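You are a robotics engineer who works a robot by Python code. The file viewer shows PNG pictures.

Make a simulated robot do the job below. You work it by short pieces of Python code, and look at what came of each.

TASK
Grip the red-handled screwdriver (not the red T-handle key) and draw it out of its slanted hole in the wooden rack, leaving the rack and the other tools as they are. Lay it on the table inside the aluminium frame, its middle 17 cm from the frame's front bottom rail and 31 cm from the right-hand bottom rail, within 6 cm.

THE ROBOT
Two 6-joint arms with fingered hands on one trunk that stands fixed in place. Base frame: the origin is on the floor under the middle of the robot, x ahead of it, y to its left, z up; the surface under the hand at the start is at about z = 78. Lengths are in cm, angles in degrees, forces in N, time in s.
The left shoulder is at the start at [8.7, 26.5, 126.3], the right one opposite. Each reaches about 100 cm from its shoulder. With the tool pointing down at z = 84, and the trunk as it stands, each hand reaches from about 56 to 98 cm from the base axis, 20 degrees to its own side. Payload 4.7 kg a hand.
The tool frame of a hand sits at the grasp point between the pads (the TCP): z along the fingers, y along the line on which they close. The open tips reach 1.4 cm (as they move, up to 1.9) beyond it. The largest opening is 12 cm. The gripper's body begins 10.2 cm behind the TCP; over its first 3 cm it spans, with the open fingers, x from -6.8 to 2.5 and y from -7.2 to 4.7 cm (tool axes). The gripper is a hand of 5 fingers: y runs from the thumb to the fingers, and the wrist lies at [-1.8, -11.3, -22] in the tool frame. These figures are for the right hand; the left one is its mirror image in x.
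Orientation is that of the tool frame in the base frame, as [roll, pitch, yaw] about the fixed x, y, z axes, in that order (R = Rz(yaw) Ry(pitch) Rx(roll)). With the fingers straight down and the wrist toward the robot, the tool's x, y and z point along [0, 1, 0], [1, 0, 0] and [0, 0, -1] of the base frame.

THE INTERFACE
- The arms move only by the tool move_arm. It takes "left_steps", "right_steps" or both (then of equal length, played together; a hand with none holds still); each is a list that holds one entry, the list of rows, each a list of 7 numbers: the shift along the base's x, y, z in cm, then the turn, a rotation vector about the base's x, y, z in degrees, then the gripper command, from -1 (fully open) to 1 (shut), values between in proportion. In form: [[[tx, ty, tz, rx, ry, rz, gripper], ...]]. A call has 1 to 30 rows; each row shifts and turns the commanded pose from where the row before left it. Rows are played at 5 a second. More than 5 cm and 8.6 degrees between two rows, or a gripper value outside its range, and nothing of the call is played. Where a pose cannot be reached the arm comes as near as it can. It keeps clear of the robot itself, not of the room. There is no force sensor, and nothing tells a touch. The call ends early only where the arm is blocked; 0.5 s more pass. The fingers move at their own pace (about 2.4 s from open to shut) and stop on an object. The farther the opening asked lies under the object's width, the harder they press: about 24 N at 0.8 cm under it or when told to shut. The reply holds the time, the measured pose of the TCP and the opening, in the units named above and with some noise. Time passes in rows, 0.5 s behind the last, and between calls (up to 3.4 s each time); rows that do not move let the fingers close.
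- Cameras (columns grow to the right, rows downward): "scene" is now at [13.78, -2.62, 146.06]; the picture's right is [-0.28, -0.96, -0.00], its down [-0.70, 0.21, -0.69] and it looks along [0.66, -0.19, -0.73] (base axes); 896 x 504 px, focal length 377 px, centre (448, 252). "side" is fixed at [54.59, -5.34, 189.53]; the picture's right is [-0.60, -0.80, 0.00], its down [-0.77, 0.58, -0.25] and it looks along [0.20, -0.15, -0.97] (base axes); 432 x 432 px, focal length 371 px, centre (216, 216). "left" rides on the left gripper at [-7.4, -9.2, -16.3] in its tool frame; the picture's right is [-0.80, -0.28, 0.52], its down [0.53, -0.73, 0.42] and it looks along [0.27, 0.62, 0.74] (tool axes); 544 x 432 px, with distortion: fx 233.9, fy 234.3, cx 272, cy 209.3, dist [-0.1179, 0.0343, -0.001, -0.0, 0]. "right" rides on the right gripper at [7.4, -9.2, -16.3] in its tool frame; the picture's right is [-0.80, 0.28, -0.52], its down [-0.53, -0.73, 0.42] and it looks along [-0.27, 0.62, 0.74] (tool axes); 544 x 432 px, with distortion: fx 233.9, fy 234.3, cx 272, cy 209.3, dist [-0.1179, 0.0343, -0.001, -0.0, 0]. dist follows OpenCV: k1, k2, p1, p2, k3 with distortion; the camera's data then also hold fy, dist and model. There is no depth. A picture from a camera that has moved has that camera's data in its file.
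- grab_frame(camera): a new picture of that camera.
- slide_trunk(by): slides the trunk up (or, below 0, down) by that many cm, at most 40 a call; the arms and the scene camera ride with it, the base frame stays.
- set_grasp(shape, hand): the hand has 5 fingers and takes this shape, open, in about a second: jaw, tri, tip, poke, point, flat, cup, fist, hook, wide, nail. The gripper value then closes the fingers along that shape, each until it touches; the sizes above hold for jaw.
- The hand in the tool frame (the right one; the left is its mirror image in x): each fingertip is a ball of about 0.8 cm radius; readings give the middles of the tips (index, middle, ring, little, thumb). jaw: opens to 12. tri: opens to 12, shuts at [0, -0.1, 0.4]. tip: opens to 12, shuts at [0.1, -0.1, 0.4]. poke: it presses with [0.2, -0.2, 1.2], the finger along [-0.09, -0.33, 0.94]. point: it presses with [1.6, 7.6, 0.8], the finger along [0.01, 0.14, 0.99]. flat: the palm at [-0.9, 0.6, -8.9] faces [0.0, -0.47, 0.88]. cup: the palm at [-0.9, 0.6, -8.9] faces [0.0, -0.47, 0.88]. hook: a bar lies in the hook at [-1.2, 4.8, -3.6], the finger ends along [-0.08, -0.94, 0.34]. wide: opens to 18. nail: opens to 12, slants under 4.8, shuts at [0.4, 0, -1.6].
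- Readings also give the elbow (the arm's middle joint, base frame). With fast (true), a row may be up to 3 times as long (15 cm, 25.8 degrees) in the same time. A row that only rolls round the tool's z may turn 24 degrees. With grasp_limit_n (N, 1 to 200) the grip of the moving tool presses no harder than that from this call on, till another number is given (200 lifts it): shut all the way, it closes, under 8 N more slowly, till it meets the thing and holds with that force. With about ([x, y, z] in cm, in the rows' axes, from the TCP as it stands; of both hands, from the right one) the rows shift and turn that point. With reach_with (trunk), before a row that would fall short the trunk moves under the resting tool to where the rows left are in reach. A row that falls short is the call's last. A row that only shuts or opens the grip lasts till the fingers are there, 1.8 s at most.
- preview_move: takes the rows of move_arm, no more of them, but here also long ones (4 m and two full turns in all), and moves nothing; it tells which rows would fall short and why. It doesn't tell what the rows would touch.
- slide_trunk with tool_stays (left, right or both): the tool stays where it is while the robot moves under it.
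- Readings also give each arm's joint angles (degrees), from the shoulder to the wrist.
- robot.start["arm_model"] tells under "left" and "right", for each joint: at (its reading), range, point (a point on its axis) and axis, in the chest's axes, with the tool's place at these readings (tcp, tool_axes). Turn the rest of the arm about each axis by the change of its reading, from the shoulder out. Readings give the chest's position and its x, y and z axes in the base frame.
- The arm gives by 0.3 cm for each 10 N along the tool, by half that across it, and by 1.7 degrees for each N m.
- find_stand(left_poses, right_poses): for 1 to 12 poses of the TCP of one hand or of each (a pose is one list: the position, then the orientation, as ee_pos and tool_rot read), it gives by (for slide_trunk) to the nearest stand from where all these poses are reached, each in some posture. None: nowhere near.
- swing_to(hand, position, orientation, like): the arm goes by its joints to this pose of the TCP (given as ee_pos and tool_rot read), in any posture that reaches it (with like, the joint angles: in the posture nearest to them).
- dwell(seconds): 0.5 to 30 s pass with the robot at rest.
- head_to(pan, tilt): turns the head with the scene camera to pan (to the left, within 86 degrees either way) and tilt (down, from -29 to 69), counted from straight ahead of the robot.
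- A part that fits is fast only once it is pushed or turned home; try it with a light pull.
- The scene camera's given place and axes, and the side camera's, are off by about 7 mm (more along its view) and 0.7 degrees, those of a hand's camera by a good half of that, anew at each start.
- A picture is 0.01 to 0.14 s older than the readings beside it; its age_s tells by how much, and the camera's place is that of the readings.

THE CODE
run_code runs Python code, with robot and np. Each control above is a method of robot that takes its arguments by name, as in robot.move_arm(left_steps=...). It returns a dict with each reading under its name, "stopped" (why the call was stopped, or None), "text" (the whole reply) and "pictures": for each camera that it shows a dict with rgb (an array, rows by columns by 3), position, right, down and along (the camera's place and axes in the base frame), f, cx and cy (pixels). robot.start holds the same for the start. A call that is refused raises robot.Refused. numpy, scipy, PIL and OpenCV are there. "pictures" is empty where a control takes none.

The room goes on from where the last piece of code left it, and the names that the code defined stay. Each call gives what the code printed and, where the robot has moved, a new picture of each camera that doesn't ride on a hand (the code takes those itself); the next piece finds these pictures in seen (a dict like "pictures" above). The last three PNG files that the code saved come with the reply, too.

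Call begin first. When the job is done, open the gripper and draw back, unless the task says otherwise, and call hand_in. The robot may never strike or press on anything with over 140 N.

Request:
begin()

```text
The code runs in /workdir/runs/start0.
time: 0.0
left_ee_pos: [72.82, 26.48, 106.13]
left_tool_rot: [-180.0, -0.1, 90.0]
left_gripper_width: 11.97
left_shape: jaw
left_fingertips: [[-0.71, 6.82, 0.49], [1.31, 6.82, 0.43], [3.3, 6.88, -0.01], [5.09, 6.67, -2.23], [0.01, -6.92, 0.29]]
left_joint angles: [48.6, 20.9, 0.0, 103.1, 18.7, -112.3, 17.3]
left_elbow: [43.02, 36.59, 102.51]
right_ee_pos: [49.21, -51.13, 106.22]
right_tool_rot: [-179.8, -0.1, 90.3]
right_gripper_width: 11.97
right_shape: jaw
right_fingertips: [[0.67, 6.79, 0.43], [-1.31, 6.77, 0.44], [-3.35, 6.86, 0.02], [-5.11, 6.67, -2.25], [0.0, -6.9, 0.28]]
right_joint angles: [-12.3, 110.8, 0.0, 126.7, 69.3, -39.9, 52.0]
right_elbow: [10.12, -66.87, 139.97]
trunk travel left (down, up): [-73.2, 20.8]
chest position: [0.52, -0.08, 125.49]
chest axes: [[1.0, -0.0002, -0.0037], [0.0002, 1.0, 0.0013], [0.0037, -0.0013, 1.0]]
head pan, tilt: [-16.4, 46.3]
at 0 s; pictures: scene, side
```

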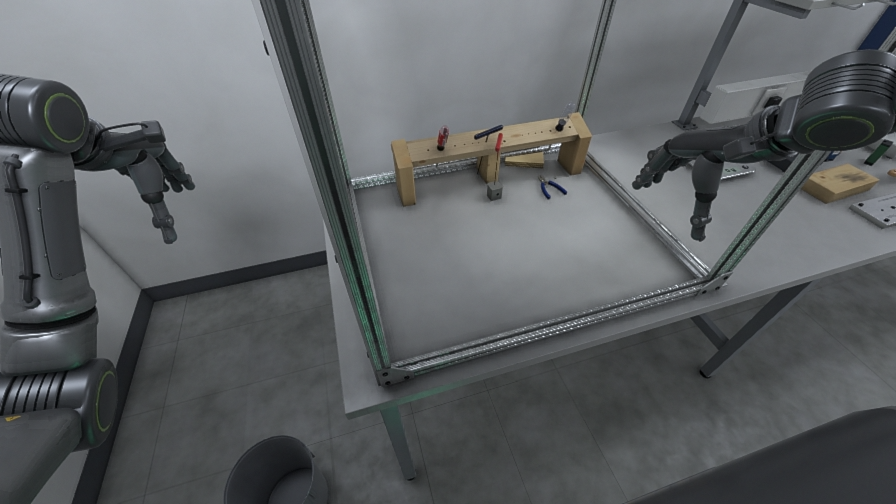

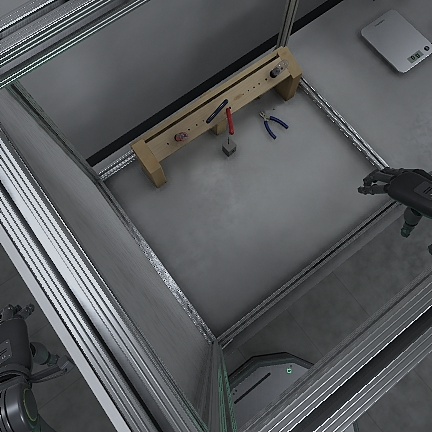

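```python
from PIL import Image
import cv2, json
print(robot.start.keys())
P=robot.start['pictures']
for k,v in P.items():
    print(k,{a:b for a,b in v.items() if a!='rgb'})
def save(img,name,box=None,s=1):
    im=Image.fromarray(img)
    if box: im=im.crop(box)
    if s!=1: im=im.resize((int(im.width*s),int(im.height*s)),Image.LANCZOS)
    im.save(name)
save(P['scene']['rgb'],'a.png',(370,90,630,230),5)
save(P['side']['rgb'],'b.png',(110,30,330,200),5)
r=robot.grab_frame(camera='right')
print(r['text'])
save(r['pictures']['right']['rgb'],'c.png',None,2)
print(robot.start['arm_model'])
```

```text
dict_keys(['stopped', 'text', 'time', 'left_ee_pos', 'left_tool_rot', 'left_gripper_width', 'left_shape', 'left_fingertips', 'left_joint angles', 'left_elbow', 'right_ee_pos', 'right_tool_rot', 'right_gripper_width', 'right_shape', 'right_fingertips', 'right_joint angles', 'right_elbow', 'trunk travel left (down, up)', 'chest position', 'chest axes', 'head pan, tilt', 'pictures', 'arm_model'])
scene {'position': array([ 13.78,  -2.62, 146.06]), 'right': array([-2.822e-01, -9.594e-01, -2.000e-04]), 'down': array([-0.6966,  0.2051, -0.6875]), 'along': array([ 0.6596, -0.1939, -0.7262]), 'f': 376.7, 'cx': 448.0, 'cy': 252.0, 'age_s': 0.035}
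right {'position': array([ 40.08, -43.84, 122.42]), 'right': array([ 0.2822, -0.804 ,  0.5234]), 'down': array([-0.733 , -0.5326, -0.423 ]), 'along': array([ 0.6189, -0.2643, -0.7397]), 'f': 233.9, 'cx': 272.0, 'cy': 209.3, 'fy': 234.3, 'dist': array([-0.1179,  0.0343, -0.001 , -0.    ,  0.    ]), 'model': 'radial', 'age_s': 0.016}
left {'position': array([ 63.72,  19.1 , 122.39]), 'right': array([-0.2795, -0.8032, -0.5261]), 'down': array([-0.7338,  0.5321, -0.4224]), 'along': array([ 0.6192,  0.268 , -0.7381]), 'f': 233.9, 'cx': 272.0, 'cy': 209.3, 'fy': 234.3, 'dist': array([-0.1179,  0.0343, -0.001 , -0.    ,  0.    ]), 'model': 'radial', 'age_s': 0.027}
side {'position': array([ 54.59,  -5.34, 189.53]), 'right': array([-0.604, -0.797,  0.   ]), 'down': array([-0.7708,  0.5842, -0.2543]), 'along': array([ 0.2027, -0.1536, -0.9671]), 'f': 370.9, 'cx': 216.0, 'cy': 216.0, 'age_s': 0.035}
taken
{'left': {'at': [48.58, 20.9, 0.0, 103.12, 18.74, -112.32, 17.27], 'range': [[-66.0, 170.0], [-23.0, 147.0], [0.0, 0.0], [2.0, 144.0], [-164.0, 164.0], [-115.0, 115.0], [-172.0, 172.0]], 'point': [[6.53, 19.3, 0.03], [8.2, 26.63, 0.75], [17.82, 29.91, -7.05], [42.38, 36.85, -22.93], [50.15, 34.65, -15.57], [60.6, 28.59, 3.02], [63.94, 28.59, -1.35]], 'axis': [[0.0011, -0.9557, -0.2942], [0.6589, -0.2206, 0.7191], [0.0, 0.0, 0.0], [0.0498, -0.9411, -0.3344], [-0.4713, 0.273, -0.8386], [-0.2357, -0.9553, -0.1785], [-0.6071, 0.0013, 0.7946]], 'slides': [False, False, False, False, False, False, False], 'tcp': [72.09, 26.77, -18.93], 'tool_axes': [[-0.0002, 1.0, -0.0018], [1.0, 0.0002, 0.0067], [0.0067, -0.0018, -1.0]]}, 'right': {'at': [-12.33, 110.77, 0.0, 126.68, 69.3, -39.91, 52.0], 'range': [[-66.0, 170.0], [-23.0, 147.0], [0.0, 0.0], [2.0, 144.0], [-164.0, 164.0], [-115.0, 115.0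], [-172.0, 172.0]], 'point': [[6.53, -18.96, 0.08], [6.05, -26.5, 0.14], [6.21, -38.47, 4.68], [9.73, -66.62, 14.63], [19.76, -63.88, 11.28], [36.99, -52.62, 3.02], [40.31, -52.61, -1.36]], 'axis': [[-0.0011, -0.9549, 0.2968], [-0.9777, 0.0634, 0.2003], [0.0, 0.0, 0.0], [0.2097, 0.3491, 0.9133], [0.7769, 0.5077, -0.3724], [0.6295, -0.6134, 0.4769], [0.6047, 0.0013, -0.7964]], 'slides': [False, False, False, False, False, False, False], 'tcp': [48.4, -50.82, -18.97], 'tool_axes': [[-0.003, 1.0, -0.0007], [1.0, 0.003, 0.0036], [0.0036, -0.0006, -1.0]]}}
at 0 s; pictures: a.png, b.png, c.png
```

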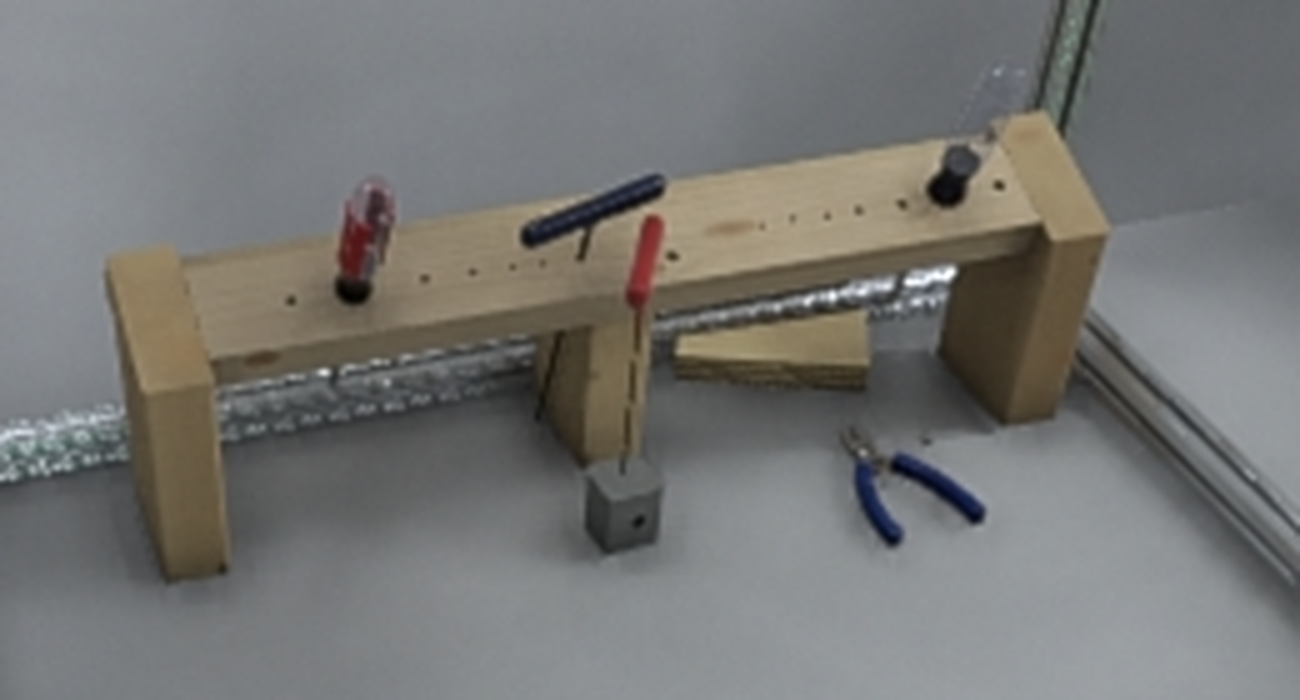

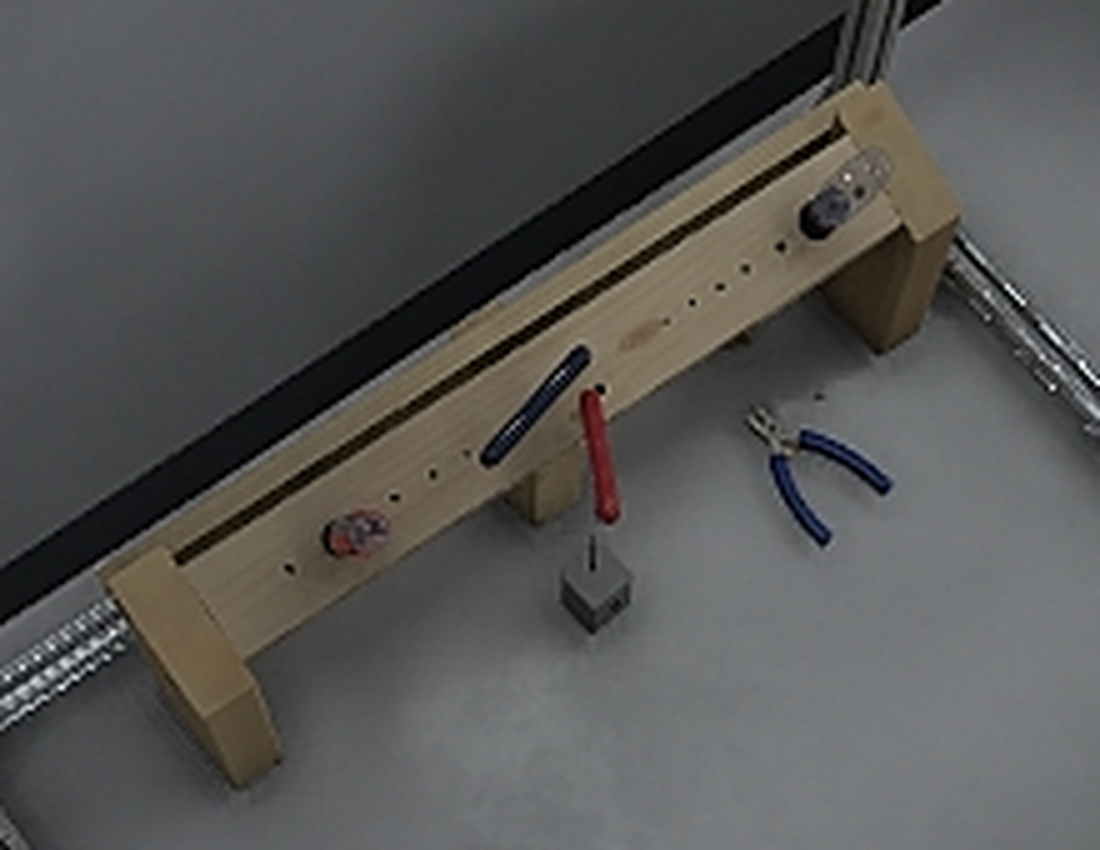

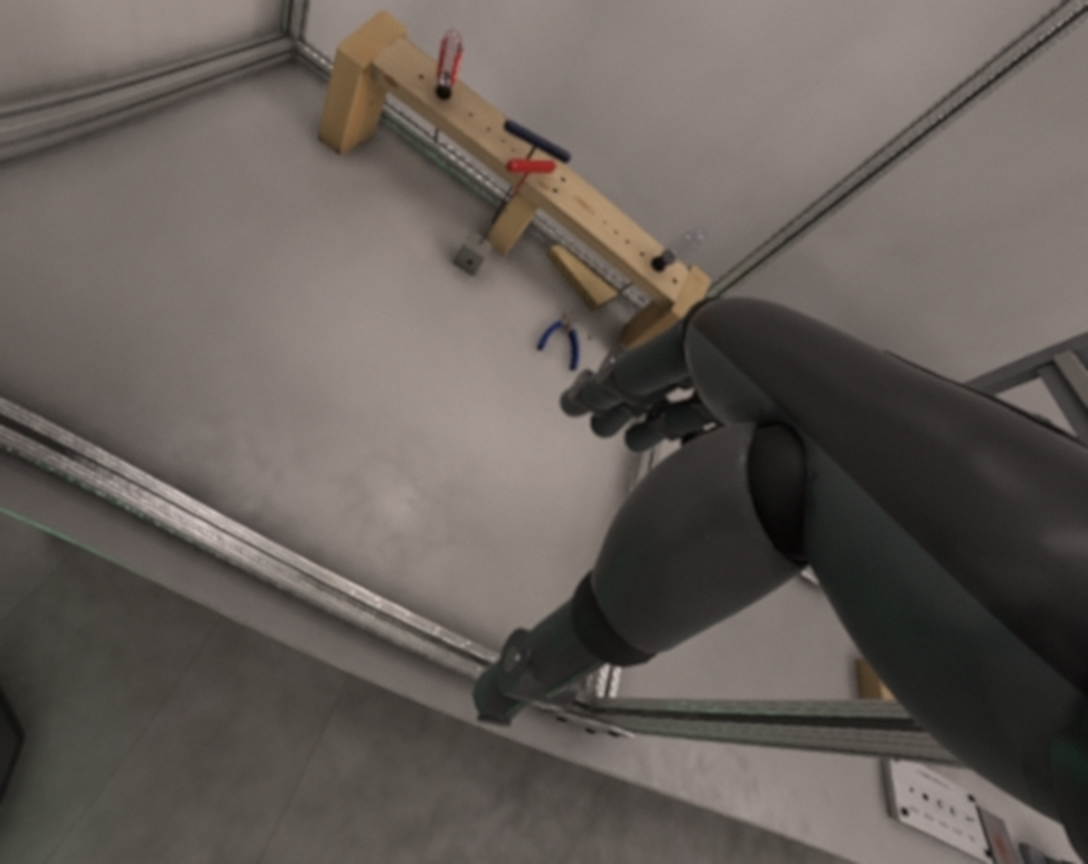

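```python
from scipy.spatial.transform import Rotation as Rot
np.set_printoptions(precision=2,suppress=True)
def ray(c,uv):
    u,v=uv
    if 'dist' in c:
        K=np.array([[c['f'],0,c['cx']],[0,c['fy'],c['cy']],[0,0,1]])
        p=cv2.undistortPointsIter(np.array([[[u,v]]],float),K,np.array(c['dist']),None,None,(cv2.TERM_CRITERIA_COUNT|cv2.TERM_CRITERIA_EPS,100,1e-9))[0,0]
        x,y=p
    else:
        x=(u-c['cx'])/c['f']; y=(v-c['cy'])/c['f']
    d=np.array(c['along'])+x*np.array(c['right'])+y*np.array(c['down'])
    return np.array(c['position'],float),d/np.linalg.norm(d)
def proj(c,p):
    q=np.array(p,float)-c['position']
    z=q@c['along']; x=q@c['right']/z; y=q@c['down']/z
    if 'dist' in c:
        k1,k2,p1,p2,k3=c['dist']; r2=x*x+y*y
        f=1+k1*r2+k2*r2*r2+k3*r2**3
        x,y=x*f+2*p1*x*y+p2*(r2+2*x*x), y*f+p1*(r2+2*y*y)+2*p2*x*y
        return np.array([c['cx']+c['f']*x,c['cy']+c['fy']*y])
    return np.array([c['cx']+c['f']*x,c['cy']+c['f']*y])
def onz(c,uv,z):
    o,d=ray(c,uv); return o+d*(z-o[2])/d[2]
def tri(*obs):
    A=np.zeros((3,3));b=np.zeros(3)
    for c,uv in obs:
        o,d=ray(c,uv);M=np.eye(3)-np.outer(d,d);A+=M;b+=M@o
    p=np.linalg.solve(A,b)
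    return p,[float(np.round(np.linalg.norm(proj(c,p)-uv),1)) for c,uv in obs]
S0=P['scene'];D0=P['side'];R0=P['right'];L0=P['left']
sc=lambda x,y:(370+x/5,90+y/5); sd=lambda x,y:(110+x/5,30+y/5); rr=lambda x,y:(x/2,y/2)
print('base',tri((S0,sc(352,290)),(D0,sd(338,543)),(R0,rr(443,92))))
print('top',tri((S0,sc(374,188)),(D0,sd(372,528)),(R0,rr(452,37))))
print('hole left',tri((S0,sc(291,300)),(D0,sd(290,568)),(R0,rr(421,77))))
print('hole right',tri((S0,sc(998,185)),(D0,sd(860,191)),(R0,rr(674,281))))
print('plier tip L',tri((S0,sc(893,540)),(D0,sd(824,540)),(R0,rr(541,347))))
print('plier tip R',tri((S0,sc(978,516)),(D0,sd(886,487)),(R0,rr(574,367))))
print('rack foot',tri((S0,sc(168,580)),(D0,sd(239,787)),(R0,rr(321,136))))
print('rack foot',tri((S0,sc(228,571)),(D0,sd(281,762)),(R0,rr(341,153))))
print('red T near',tri((S0,sc(637,297)),(D0,sd(608,514)),(R0,rr(512,165))))
print('red T far',tri((S0,sc(653,222)),(D0,sd(590,398)),(R0,rr(550,166))))
print('blue T l',tri((S0,sc(530,237)),(D0,sd(490,458)),(R0,rr(509,126))))
print('blue T r',tri((S0,sc(657,183)),(D0,sd(582,355)),(R0,rr(567,157))))
save(P['scene']['rgb'],'a.png',None,2)
save(P['side']['rgb'],'b.png',None,2.5)
save(P['left']['rgb'],'c.png',None,2)
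```

```text
base (array([100.37, -26.16,  91.97]), [0.8, 1.2, 2.0])
top (array([ 96.15, -26.23,  99.92]), [0.8, 0.6, 1.0])
hole left (array([100.86, -22.95,  91.62]), [1.0, 0.8, 1.5])
hole right (array([100.21, -65.07,  91.94]), [1.9, 1.0, 1.9])
plier tip L (array([ 87.74, -54.9 ,  77.94]), [1.3, 1.3, 2.0])
plier tip R (array([ 88.12, -60.5 ,  78.18]), [1.3, 1.2, 2.0])
rack foot (array([ 96.98, -14.11,  77.7 ]), [1.1, 0.8, 2.0])
rack foot (array([ 96.85, -17.44,  77.5 ]), [0.5, 1.3, 1.9])
red T near (array([ 91.4 , -38.78,  94.61]), [1.1, 1.3, 2.4])
red T far (array([ 97.8 , -42.3 ,  94.54]), [1.3, 0.9, 1.4])
blue T l (array([ 98.15, -35.46,  94.82]), [1.3, 1.2, 2.3])
blue T r (array([ 99.73, -43.23,  95.77]), [1.4, 1.2, 2.0])
at 0 s; pictures: a.png, b.png, c.png
```

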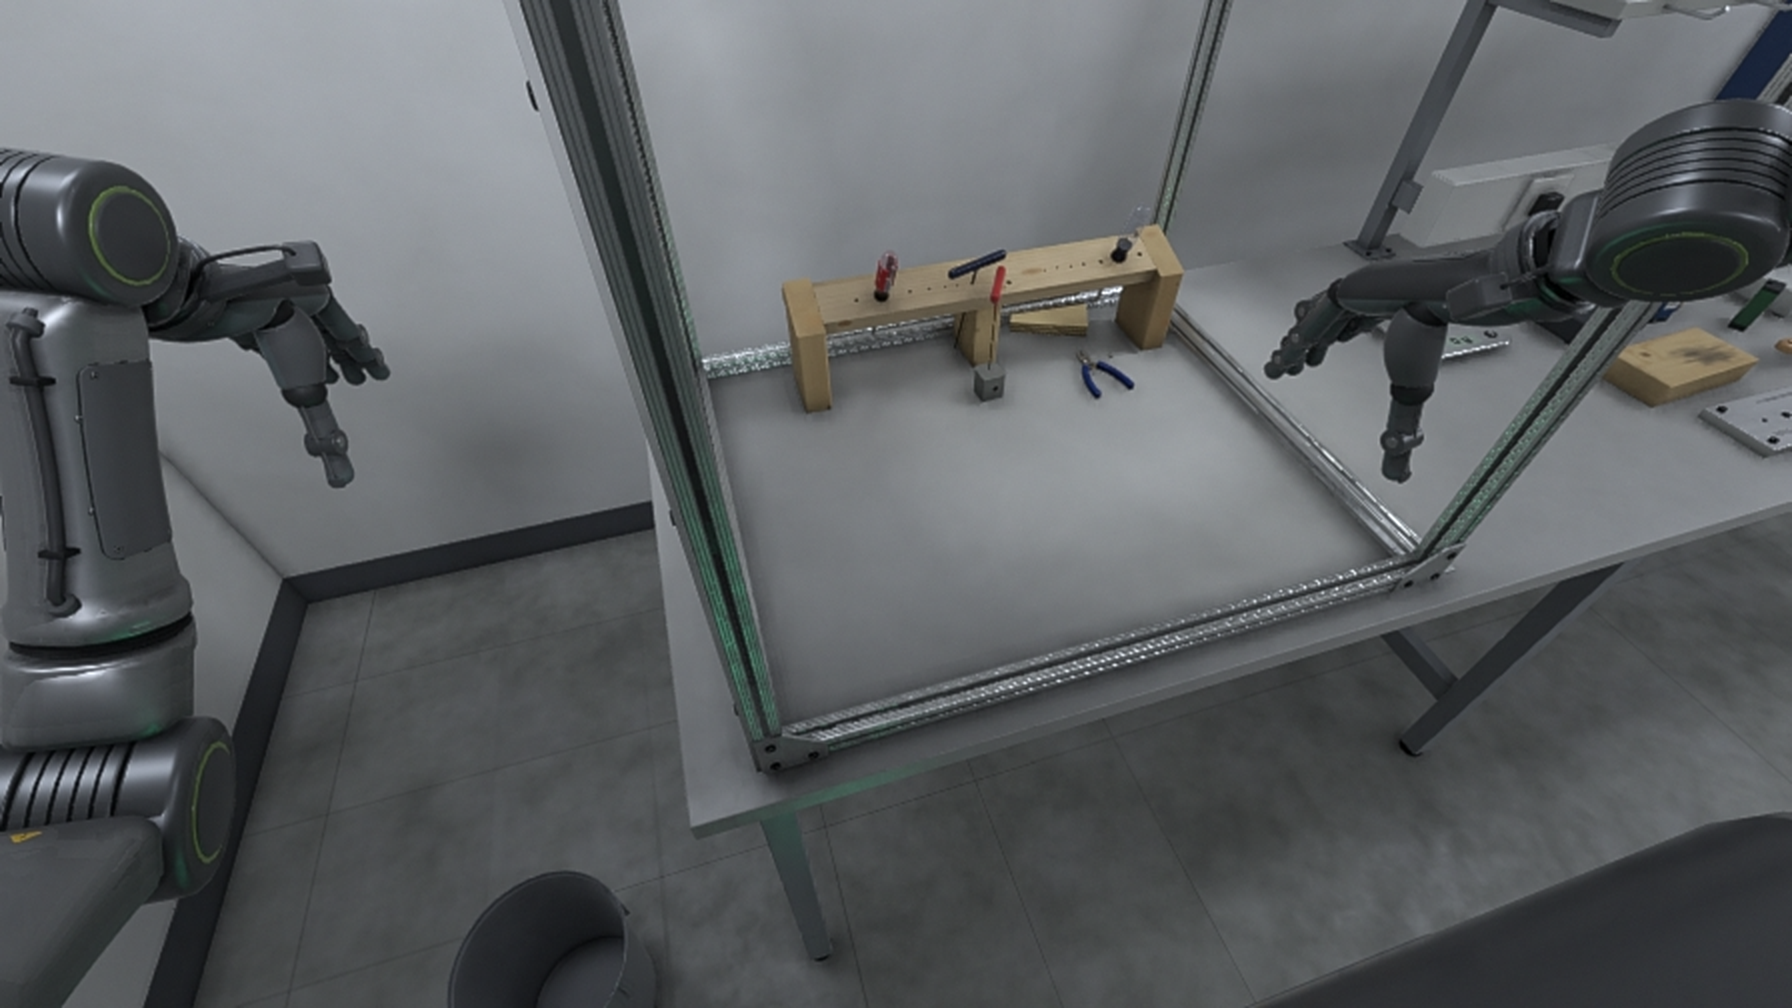

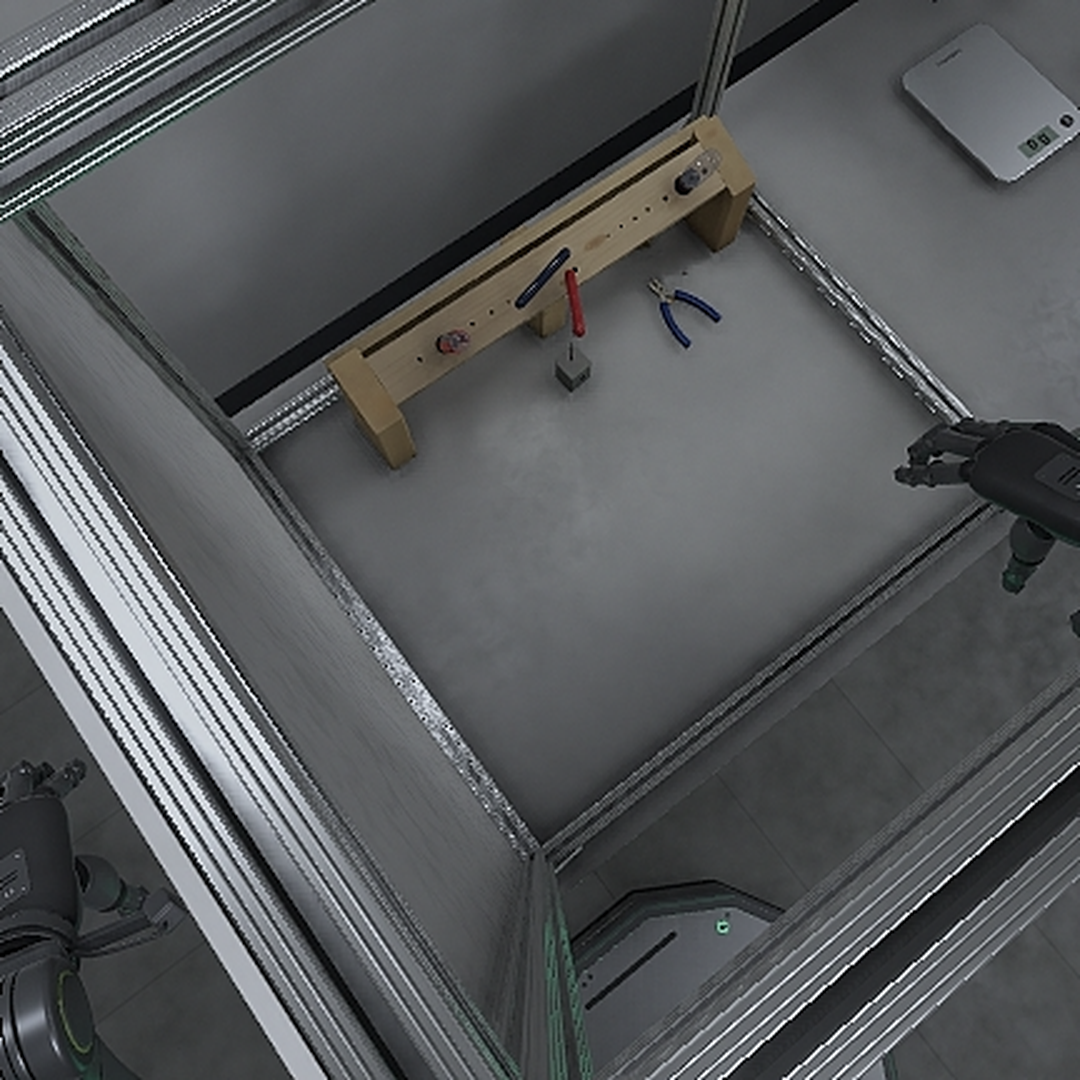

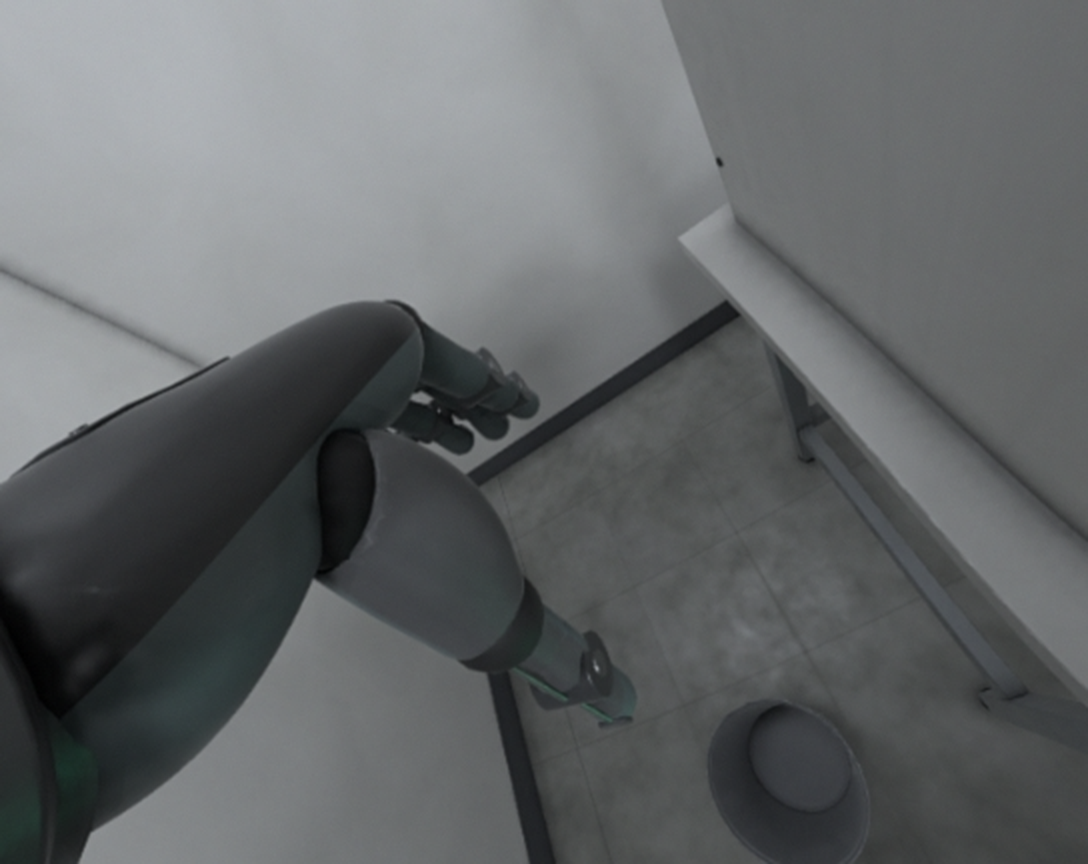

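```python
s2=lambda x,y:(x/2,y/2); d2=lambda x,y:(x/2.5,y/2.5)
for n,p in dict(FL=(783,722),FLout=(758,770),BL=(710,377),FR=(1397,557),FRout=(1452,575),BR=(1170,322)).items():
    print(n,onz(S0,s2(*p),78),onz(S0,s2(*p),81))
for n,p in dict(FL=(541,848),BL=(262,452),R1=(745,212),R2=(945,422),F1=(978,500)).items():
    print(n,onz(D0,d2(*p),78),onz(D0,d2(*p),81))
r=robot.head_to(pan=-25,tilt=5)
print(r['text'])
S1=robot.grab_frame(camera='scene')['pictures']['scene']
save(S1['rgb'],'a.png',None,1.6)
```

```text
FL [50.59 -1.93 78.  ] [48.97 -1.96 81.  ]
FLout [46.47  1.19 78.  ] [45.03  1.02 81.  ]
BL [108.21  -1.68  78.  ] [104.05  -1.73  81.  ]
FR [ 50.94 -74.44  78.  ] [ 49.3  -71.27  81.  ]
FRout [ 46.96 -78.55  78.  ] [ 45.5 -75.2  81. ]
BR [101.89 -74.59  78.  ] [ 98.01 -71.42  81.  ]
FL [48.86 -1.14 78.  ] [49.02 -1.25 81.  ]
BL [108.63  -1.8   78.  ] [107.18  -1.9   81.  ]
R1 [ 98.05 -73.55  78.  ] [ 96.88 -71.72  81.  ]
R2 [ 59.   -74.07  78.  ] [ 58.88 -72.22  81.  ]
F1 [ 48.83 -70.11  78.  ] [ 48.99 -68.37  81.  ]
time: 1.5
left_ee_pos: [72.95, 26.5, 106.14]
left_tool_rot: [-179.9, -0.1, 90.0]
left_gripper_width: 11.97
left_shape: jaw
left_fingertips: [[-0.71, 6.82, 0.49], [1.31, 6.82, 0.43], [3.3, 6.88, -0.01], [5.09, 6.67, -2.23], [0.01, -6.92, 0.29]]
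left_joint angles: [48.6, 20.9, 0.0, 103.2, 18.8, -112.4, 17.2]
left_elbow: [43.02, 36.59, 102.51]
right_ee_pos: [49.17, -51.1, 106.18]
right_tool_rot: [-179.7, -0.2, 90.3]
right_gripper_width: 11.97
right_shape: jaw
right_fingertips: [[0.67, 6.79, 0.43], [-1.31, 6.77, 0.44], [-3.35, 6.86, 0.02], [-5.11, 6.67, -2.25], [0.0, -6.9, 0.28]]
right_joint angles: [-12.4, 110.8, 0.0, 126.7, 69.4, -39.9, 52.0]
right_elbow: [10.35, -66.87, 139.98]
trunk travel left (down, up): [-73.2, 20.8]
chest position: [0.51, -0.08, 125.49]
chest axes: [[1.0, 0.0, -0.0037], [0.0, 1.0, 0.0014], [0.0037, -0.0014, 1.0]]
head pan, tilt: [-25.1, 5.1]
at 1 s; pictures: scene, side, a.png
```

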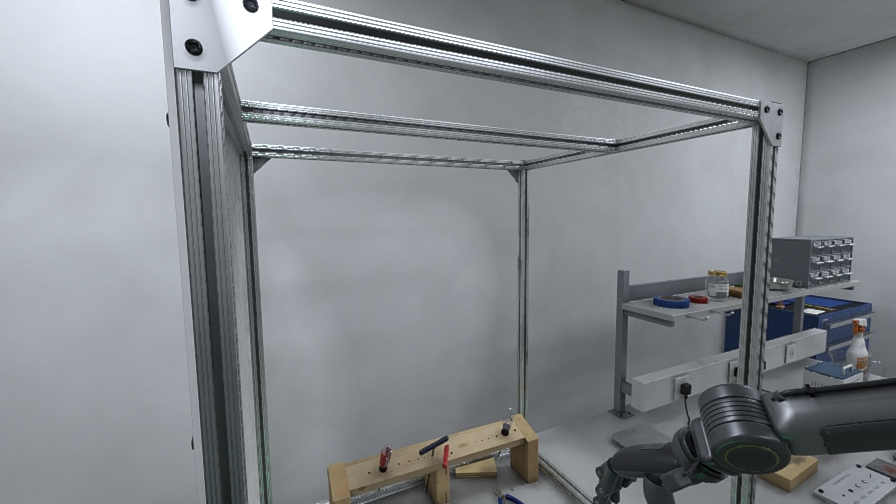

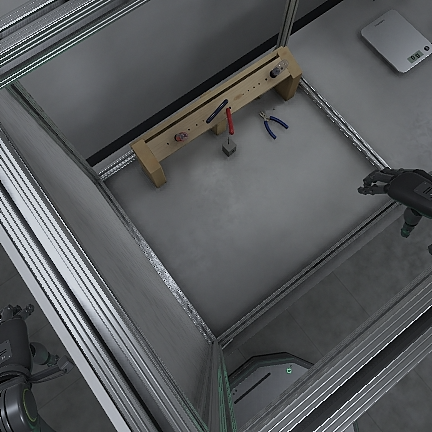

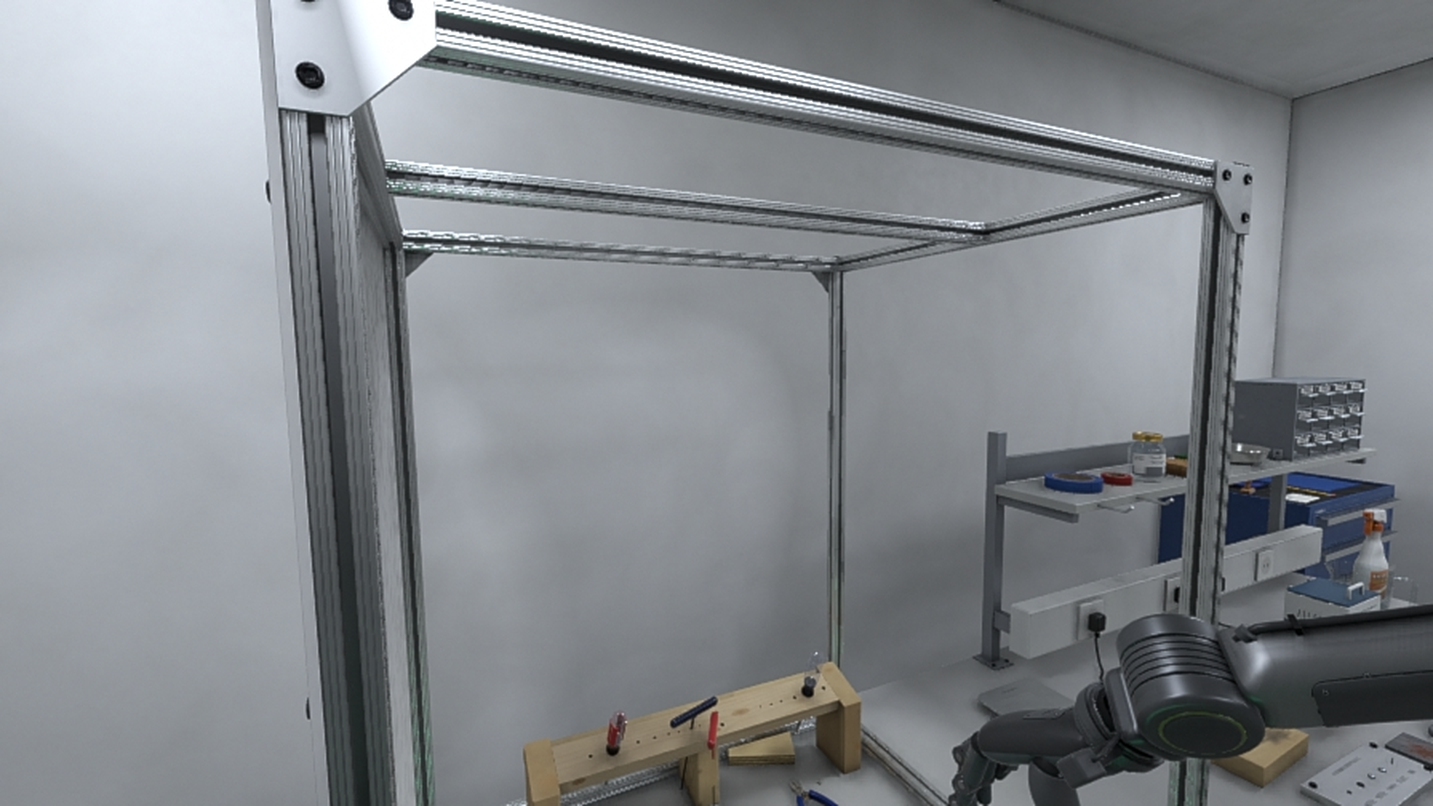

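```python
from scipy.optimize import least_squares
AM=robot.start['arm_model']['right']
at=np.array(AM['at']);rng=np.array(AM['range']);pts=np.array(AM['point']);axs=np.array(AM['axis'])
def fk(q,dz=0):
    R=np.eye(3);t=np.zeros(3);J=[]
    for i in range(7):
        J.append(R@pts[i]+t)
        if i==2: continue
        Ri=Rot.from_rotvec(axs[i]/np.linalg.norm(axs[i])*np.radians(q[i]-at[i])).as_matrix()
        t=t+R@(pts[i]-Ri@pts[i]);R=R@Ri
    C=np.array([[1,0,-0.0037],[0,1,0.0013],[0.0037,-0.0013,1]]).T
    c=np.array([0.52,-0.08,125.49+dz])
    p=c+C@(R@np.array(AM['tcp'])+t);Rt=C@R@np.array(AM['tool_axes']).T
    return p,Rt,np.array([c+C@j for j in J])
print(fk(at))
idx=[0,1,3,4,5,6]
def ik(p,R,q0,dz=0):
    def f(x):
        q=np.zeros(7);q[idx]=x
        pp,RR,_=fk(q,dz)
        return np.r_[pp-p,20*Rot.from_matrix(RR@R.T).as_rotvec()]
    x0=np.clip(np.array(q0)[idx],rng[idx,0]+.1,rng[idx,1]-.1)
    s=least_squares(f,x0,bounds=(rng[idx,0],rng[idx,1]))
    q=np.zeros(7);q[idx]=s.x
    return q,np.linalg.norm(s.fun)
def ikall(p,R,dz=0,n=25):
    out=[];g=np.random.default_rng(0)
    for k in range(n):
        q,e=ik(p,R,g.uniform(rng[:,0],rng[:,1]+1e-9),dz)
        if e<0.05 and not any(np.abs(q-o).max()<2 for o in out): out.append(q)
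    return out
def unit(v): v=np.array(v,float); return v/np.linalg.norm(v)
def graspR(a,theta,psi):
    # a: axis toward butt; psi: turn about a (0: approach straight ahead), theta: obliqueness
    n=unit(np.array([1,0,0])-a*a[0]); n=Rot.from_rotvec(a*np.radians(psi)).apply(n)
    th=np.radians(theta)
    z=n*np.cos(th)-a*np.sin(th); x=a*np.cos(th)+n*np.sin(th); y=np.cross(z,x)
    return np.c_[x,y,z]
a0=unit([-4.22,0,7.95]);G0=np.array([100.37,-26.2,91.97])+6*a0
for th in (40,):
  for psi in (0,20,40):
    for dz in (0,-15):
        R=graspR(a0,th,psi)
        print('th',th,'psi',psi,'dz',dz)
        for q in ikall(G0,R,dz,12):
            J=fk(q,dz)[2];print('   ',q.round(0),'elbow',J[3],'wrist',J[5])
print('tip',tri((S0,sc(333,380)),(R0,rr(436,140))))
```

```text
(array([ 48.85, -50.88, 106.27]), array([[-0.,  1., -0.],
       [ 1.,  0.,  0.],
       [ 0., -0., -1.]]), array([[  7.05, -19.04, 125.52],
       [  6.57, -26.58, 125.57],
       [  6.75, -38.56, 130.1 ],
       [ 10.3 , -66.72, 140.  ],
       [ 20.32, -63.97, 136.61],
       [ 37.52, -52.7 , 128.3 ],
       [ 40.82, -52.69, 123.91]]))
th 40 psi 0 dz 0
    [ 53.   1.   0.  42. -68. -52. 162.] elbow [ 43.66 -21.79 101.89] wrist [ 75.64 -14.86 100.13]
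    [ 53.   1.   0.  42. 112.  52. -18.] elbow [ 43.66 -21.79 101.89] wrist [ 75.64 -14.86 100.12]
th 40 psi 0 dz -15
    [ 57.   4.   0.  60. -53. -62. 139.] elbow [ 45.59 -22.72  89.68] wrist [ 75.64 -14.86 100.13]
    [ 57.   4.   0.  60. 127.  62. -41.] elbow [ 45.59 -22.71  89.68] wrist [ 75.64 -14.86 100.12]
th 40 psi 20 dz 0
    [ 45.   6.   0.  54. -59. -33. 142.] elbow [ 40.77 -26.46  97.86] wrist [ 73.18 -21.71  98.82]
    [ 45.   6.   0.  54. 121.  33. -37.] elbow [ 40.77 -26.46  97.86] wrist [ 73.18 -21.7   98.81]
th 40 psi 20 dz -15
    [ 51.   9.   0.  70. -36. -46. 117.] elbow [ 43.5  -27.73  86.29] wrist [ 73.18 -21.71  98.82]
    [ 51.   9.   0.  70. 143.  46. -63.] elbow [ 43.5  -27.72  86.29] wrist [ 73.18 -21.7   98.81]
th 40 psi 40 dz 0
    [ 44.  12.   0.  55. -28. -14. 107.] elbow [ 40.25 -31.34  97.71] wrist [ 72.93 -29.1   98.69]
    [ 44.  12.   0.  55. 152.  14. -73.] elbow [ 40.25 -31.33  97.71] wrist [ 72.93 -29.09  98.68]
th 40 psi 40 dz -15
    [ 49.  16.   0.  71.  -7. -33.  88.] elbow [ 42.86 -33.21  86.32] wrist [ 72.93 -29.1   98.69]
tip (array([106.91, -26.46,  82.17]), [0.6, 0.6])
at 1 s; pictures: none, as the robot has not moved
```

```python
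def layR(head,theta,lean=0):
    # tip direction heading (deg), butt axis a=-t ; n = down (lean: about a)
    t=np.array([np.cos(np.radians(head)),np.sin(np.radians(head)),0]);a=-t
    n=Rot.from_rotvec(a*np.radians(lean)).apply([0,0,-1.])
    th=np.radians(theta)
    z=n*np.cos(th)-a*np.sin(th); x=a*np.cos(th)+n*np.sin(th); y=np.cross(z,x)
    return np.c_[x,y,z]
for head in (-120,-90,-60,-30,0):
  for dz in (0,):
    R=layR(head,40)
    t=np.array([np.cos(np.radians(head)),np.sin(np.radians(head)),0])
    p=np.array([65.3,-41.2,79.6])-4*t
    print('head',head,'dz',dz)
    for q in ikall(p,R,dz,12):
        J=fk(q,dz)[2];print('   ',q.round(0),'elbow',J[3],'wrist',J[5])
for th in (40,50):
  for psi in (10,25,40):
    for dz in (0,10):
        R=graspR(a0,th,psi)
        print('th',th,'psi',psi,'dz',dz)
        for q in ikall(G0,R,dz,8):
            J=fk(q,dz)[2];print('   ',q.round(0),'elbow',J[3],'wrist',J[5])
```

```text
head -120 dz 0
    [ 31.   2.   0.  79. -47. -93.  15.] elbow [ 32.27 -25.81  90.43] wrist [ 63.88 -20.99  97.62]
    [  31.    2.    0.   79.  133.   93. -165.] elbow [ 32.27 -25.81  90.43] wrist [ 63.88 -20.98  97.61]
head -90 dz 0
    [ 18.   2.   0. 100. 147.  78. 167.] elbow [ 23.53 -27.43  85.84] wrist [ 53.96 -24.4   97.61]
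    [ 18.   2.   0. 100. -33. -78. -13.] elbow [ 23.53 -27.44  85.84] wrist [ 53.96 -24.41  97.62]
head -60 dz 0
    [  9.  13.   0. 111.  -1. -68. -37.] elbow [ 17.09 -35.56  84.82] wrist [ 47.08 -32.33  97.62]
head -30 dz 0
    [   5.   29.    0.  109. -141.   59.  116.] elbow [ 13.91 -47.02  88.5 ] wrist [ 45.08 -42.62  97.62]
    [  5.  29.   0. 109.  39. -59. -64.] elbow [ 13.92 -47.03  88.51] wrist [ 45.08 -42.63  97.62]
head 0 dz 0
    [   8.   40.    0.   95. -102.   64.   77.] elbow [ 16.01 -53.67  93.53] wrist [ 48.5  -52.54  97.62]
    [   8.   40.    0.   95.   78.  -64. -103.] elbow [ 16.01 -53.67  93.53] wrist [ 48.5  -52.54  97.61]
th 40 psi 10 dz 0
    [ 48.   3.   0.  50. -65. -42. 152.] elbow [ 41.91 -24.06  99.29] wrist [ 74.15 -18.16  99.34]
th 40 psi 10 dz 10
    [61.  3.  0.  4. 78. 40. 23.] elbow [ 46.74 -21.21 117.03] wrist [ 74.14 -18.16  99.33]
    [  56.    3.    0.   15.  -96.  -39. -166.] elbow [ 45.1  -22.08 114.  ] wrist [ 74.15 -18.16  99.34]
th 40 psi 25 dz 0
    [ 45.   7.   0.  55. -55. -28. 137.] elbow [ 40.42 -27.7   97.5 ] wrist [ 72.9  -23.54  98.68]
th 40 psi 25 dz 10
th 40 psi 40 dz 0
    [ 44.  12.   0.  55. -28. -14. 107.] elbow [ 40.25 -31.34  97.71] wrist [ 72.93 -29.1   98.69]
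th 40 psi 40 dz 10
    [  47.   10.    0.   30. -138.  -12. -143.] elbow [ 41.98 -29.42 109.46] wrist [ 72.93 -29.09  98.69]
th 50 psi 10 dz 0
    [ 50.   4.   0.  52. -52. -50. 135.] elbow [ 42.88 -23.99 100.52] wrist [ 74.94 -17.73 103.08]
th 50 psi 10 dz 10
    [ 53.   3.   0.  29. -71. -41. 161.] elbow [ 43.79 -22.79 111.91] wrist [ 74.94 -17.73 103.08]
th 50 psi 25 dz 0
    [ 46.   7.   0.  58. -41. -38. 117.] elbow [ 41.33 -27.27  98.52] wrist [ 73.52 -22.48 102.33]
th 50 psi 25 dz 10
    [ 47.   6.   0.  39. -66. -27. 146.] elbow [ 41.61 -26.1  108.84] wrist [ 73.52 -22.48 102.33]
th 50 psi 40 dz 0
    [ 45.  12.   0.  59. -20. -27.  92.] elbow [ 40.86 -30.68  98.29] wrist [ 73.24 -27.49 102.18]
th 50 psi 40 dz 10
    [ 46.  10.   0.  40. -56. -13. 128.] elbow [ 41.11 -29.21 108.4 ] wrist [ 73.24 -27.49 102.18]
at 1 s; pictures: none, as the robot has not moved
```

```python
last=r
def pose(r): return np.array(r['right_ee_pos'],float),Rot.from_euler('xyz',r['right_tool_rot'],degrees=True).as_matrix()
def rows_from(poses,grip,p0,R0_):
    rows=[]
    for p,R in poses:
        rows.append([*(p-p0),*np.degrees(Rot.from_matrix(R@R0_.T).as_rotvec()),grip]);p0,R0_=p,R
    return [[float(x) for x in row] for row in rows]
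def lin(p0,R0_,p1,R1,dp=2.5,da=5):
    rv=Rot.from_matrix(R1@R0_.T).as_rotvec()
    n=int(max(1,np.ceil(np.linalg.norm(p1-p0)/dp),np.ceil(np.degrees(np.linalg.norm(rv))/da)))
    return [(p0+(p1-p0)*k/n,Rot.from_rotvec(rv*k/n).as_matrix()@R0_) for k in range(1,n+1)]
def track(poses,q,dz=0,show=1):
    for k,(p,R) in enumerate(poses):
        q,e=ik(p,R,q,dz);J=fk(q,dz)[2]
        if k%show==0 or k==len(poses)-1: print(k,p.round(1),q.round(0),'e%.2f'%e,'elb',J[3].round(0),'wr',J[5].round(0))
    return q
def brief(r):
    print({k:r[k] for k in ['stopped','time','right_ee_pos','right_tool_rot','right_gripper_width','right_joint angles','right_elbow','chest position']})
Rg=graspR(a0,45,25)
pv=G0-Rg[:,2]*16+np.array([0,0,3])
print(Rg,pv)
p0,Rc=pose(last)
path=lin(p0,Rc,pv,Rg,2.5,4)
track(path,np.array(last['right_joint angles']))
rows=rows_from(path,-1,p0,Rc)
print(robot.preview_move(right_steps=[rows])['text'])
```

```text
[[ 0.23  0.37  0.9 ]
 [ 0.3  -0.91  0.3 ]
 [ 0.93  0.2  -0.32]] [ 83.2  -30.98 105.46]
0 [ 50.6 -50.2 106.1] [ -0.  95.   0. 126.  68. -56.  47.] e0.00 elb [ 10. -69. 129.] wr [ 39. -53. 128.]
1 [ 52.1 -49.4 106.1] [  4.  89.   0. 126.  66. -60.  49.] e0.00 elb [ 11. -69. 125.] wr [ 39. -52. 127.]
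2 [ 53.6 -48.5 106.1] [  6.  85.   0. 126.  62. -63.  52.] e0.00 elb [ 12. -69. 122.] wr [ 40. -52. 126.]
3 [ 55.1 -47.6 106.1] [  8.  80.   0. 126.  59. -66.  54.] e0.00 elb [ 13. -68. 119.] wr [ 40. -51. 126.]
4 [ 56.6 -46.7 106. ] [ 10.  76.   0. 126.  56. -67.  57.] e0.00 elb [ 15. -68. 116.] wr [ 41. -50. 125.]
5 [ 58.  -45.9 106. ] [ 12.  72.   0. 126.  52. -69.  59.] e0.00 elb [ 16. -67. 114.] wr [ 42. -50. 124.]
6 [ 59.5 -45.  106. ] [ 14.  68.   0. 126.  49. -70.  61.] e0.00 elb [ 17. -66. 111.] wr [ 42. -49. 123.]
7 [ 61.  -44.1 105.9] [ 15.  64.   0. 125.  45. -72.  63.] e0.00 elb [ 18. -65. 109.] wr [ 43. -48. 123.]
8 [ 62.5 -43.2 105.9] [ 16.  61.   0. 125.  41. -73.  65.] e0.00 elb [ 19. -63. 107.] wr [ 44. -47. 122.]
9 [ 64.  -42.4 105.9] [ 17.  57.   0. 124.  37. -73.  67.] e0.00 elb [ 21. -62. 104.] wr [ 44. -46. 121.]
10 [ 65.4 -41.5 105.8] [ 18.  53.   0. 124.  33. -74.  68.] e0.00 elb [ 22. -60. 102.] wr [ 45. -45. 120.]
11 [ 66.9 -40.6 105.8] [ 19.  49.   0. 123.  29. -74.  70.] e0.00 elb [ 23. -58. 100.] wr [ 46. -44. 119.]
12 [ 68.4 -39.7 105.8] [ 20.  45.   0. 122.  24. -73.  71.] e0.00 elb [ 24. -56.  99.] wr [ 47. -43. 118.]
13 [ 69.9 -38.9 105.7] [ 21.  41.   0. 121.  20. -73.  73.] e0.00 elb [ 25. -54.  97.] wr [ 48. -41. 117.]
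14 [ 71.4 -38.  105.7] [ 22.  37.   0. 120.  16. -72.  74.] e0.00 elb [ 26. -51.  96.] wr [ 49. -40. 116.]
15 [ 72.8 -37.1 105.7] [ 23.  34.   0. 118.  11. -71.  76.] e0.00 elb [ 27. -49.  94.] wr [ 50. -39. 115.]
16 [ 74.3 -36.2 105.6] [ 23.  30.   0. 117.   7. -69.  78.] e0.00 elb [ 27. -46.  93.] wr [ 51. -37. 114.]
17 [ 75.8 -35.4 105.6] [ 24.  26.   0. 115.   2. -67.  80.] e0.00 elb [ 28. -44.  92.] wr [ 52. -36. 113.]
18 [ 77.3 -34.5 105.6] [ 25.  23.   0. 113.  -3. -65.  82.] e0.00 elb [ 29. -42.  92.] wr [ 53. -34. 112.]
19 [ 78.8 -33.6 105.5] [ 26.  20.   0. 110.  -7. -62.  86.] e0.00 elb [ 30. -39.  91.] wr [ 55. -33. 111.]
20 [ 80.2 -32.7 105.5] [ 27.  17.   0. 107. -12. -60.  89.] e0.00 elb [ 30. -37.  91.] wr [ 56. -31. 110.]
21 [ 81.7 -31.9 105.5] [ 28.  14.   0. 104. -17. -57.  93.] e0.00 elb [ 31. -35.  91.] wr [ 57. -30. 110.]
22 [ 83.2 -31.  105.5] [ 29.  12.   0. 101. -23. -55.  98.] e0.00 elb [ 32. -33.  91.] wr [ 59. -28. 109.]
every row is in reach
right fingertips at the last pose, as now bent (base frame): [[85.9, -37.0, 107.4], [85.5, -37.5, 105.6], [84.6, -38.4, 103.9], [82.1, -39.4, 102.9], [80.6, -24.7, 104.1]]
at 1 s; pictures: scene, side
```

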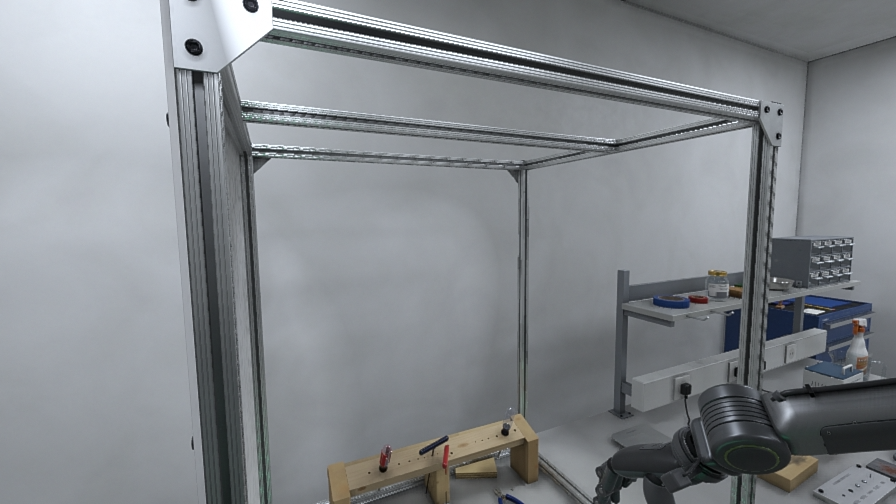

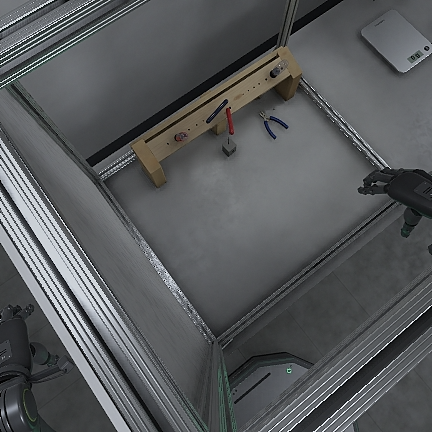

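```python
robot.head_to(pan=-20,tilt=36)
S2=robot.grab_frame(camera='scene')['pictures']['scene']
last=robot.move_arm(right_steps=[rows[:14]]);brief(last)
robot.dwell(seconds=0.5)
H1=robot.grab_frame(camera='right')['pictures']['right']
save(H1['rgb'],'a.png',None,2)
if last['stopped'] is None:
    last=robot.move_arm(right_steps=[rows[14:]]);brief(last)
    last=robot.dwell(seconds=0.5)
    H2=robot.grab_frame(camera='right')['pictures']['right']
    save(H2['rgb'],'b.png',None,2)
```

```text
{'stopped': None, 'time': 7.1, 'right_ee_pos': [69.59, -38.89, 105.7], 'right_tool_rot': [157.1, -39.5, 65.2], 'right_gripper_width': 11.93, 'right_joint angles': [20.2, 41.2, 0.0, 122.7, 19.3, -73.3, 73.6], 'right_elbow': [24.4, -53.53, 97.15], 'chest position': [0.6, 0.01, 125.65]}
{'stopped': None, 'time': 10.1, 'right_ee_pos': [82.8, -30.94, 105.4], 'right_tool_rot': [149.2, -67.6, 51.0], 'right_gripper_width': 11.93, 'right_joint angles': [28.6, 11.4, 0.0, 102.9, -22.6, -55.9, 98.0], 'right_elbow': [31.49, -32.98, 90.36], 'chest position': [0.58, -0.02, 125.74]}
at 11 s; pictures: scene, side, a.png, b.png
```

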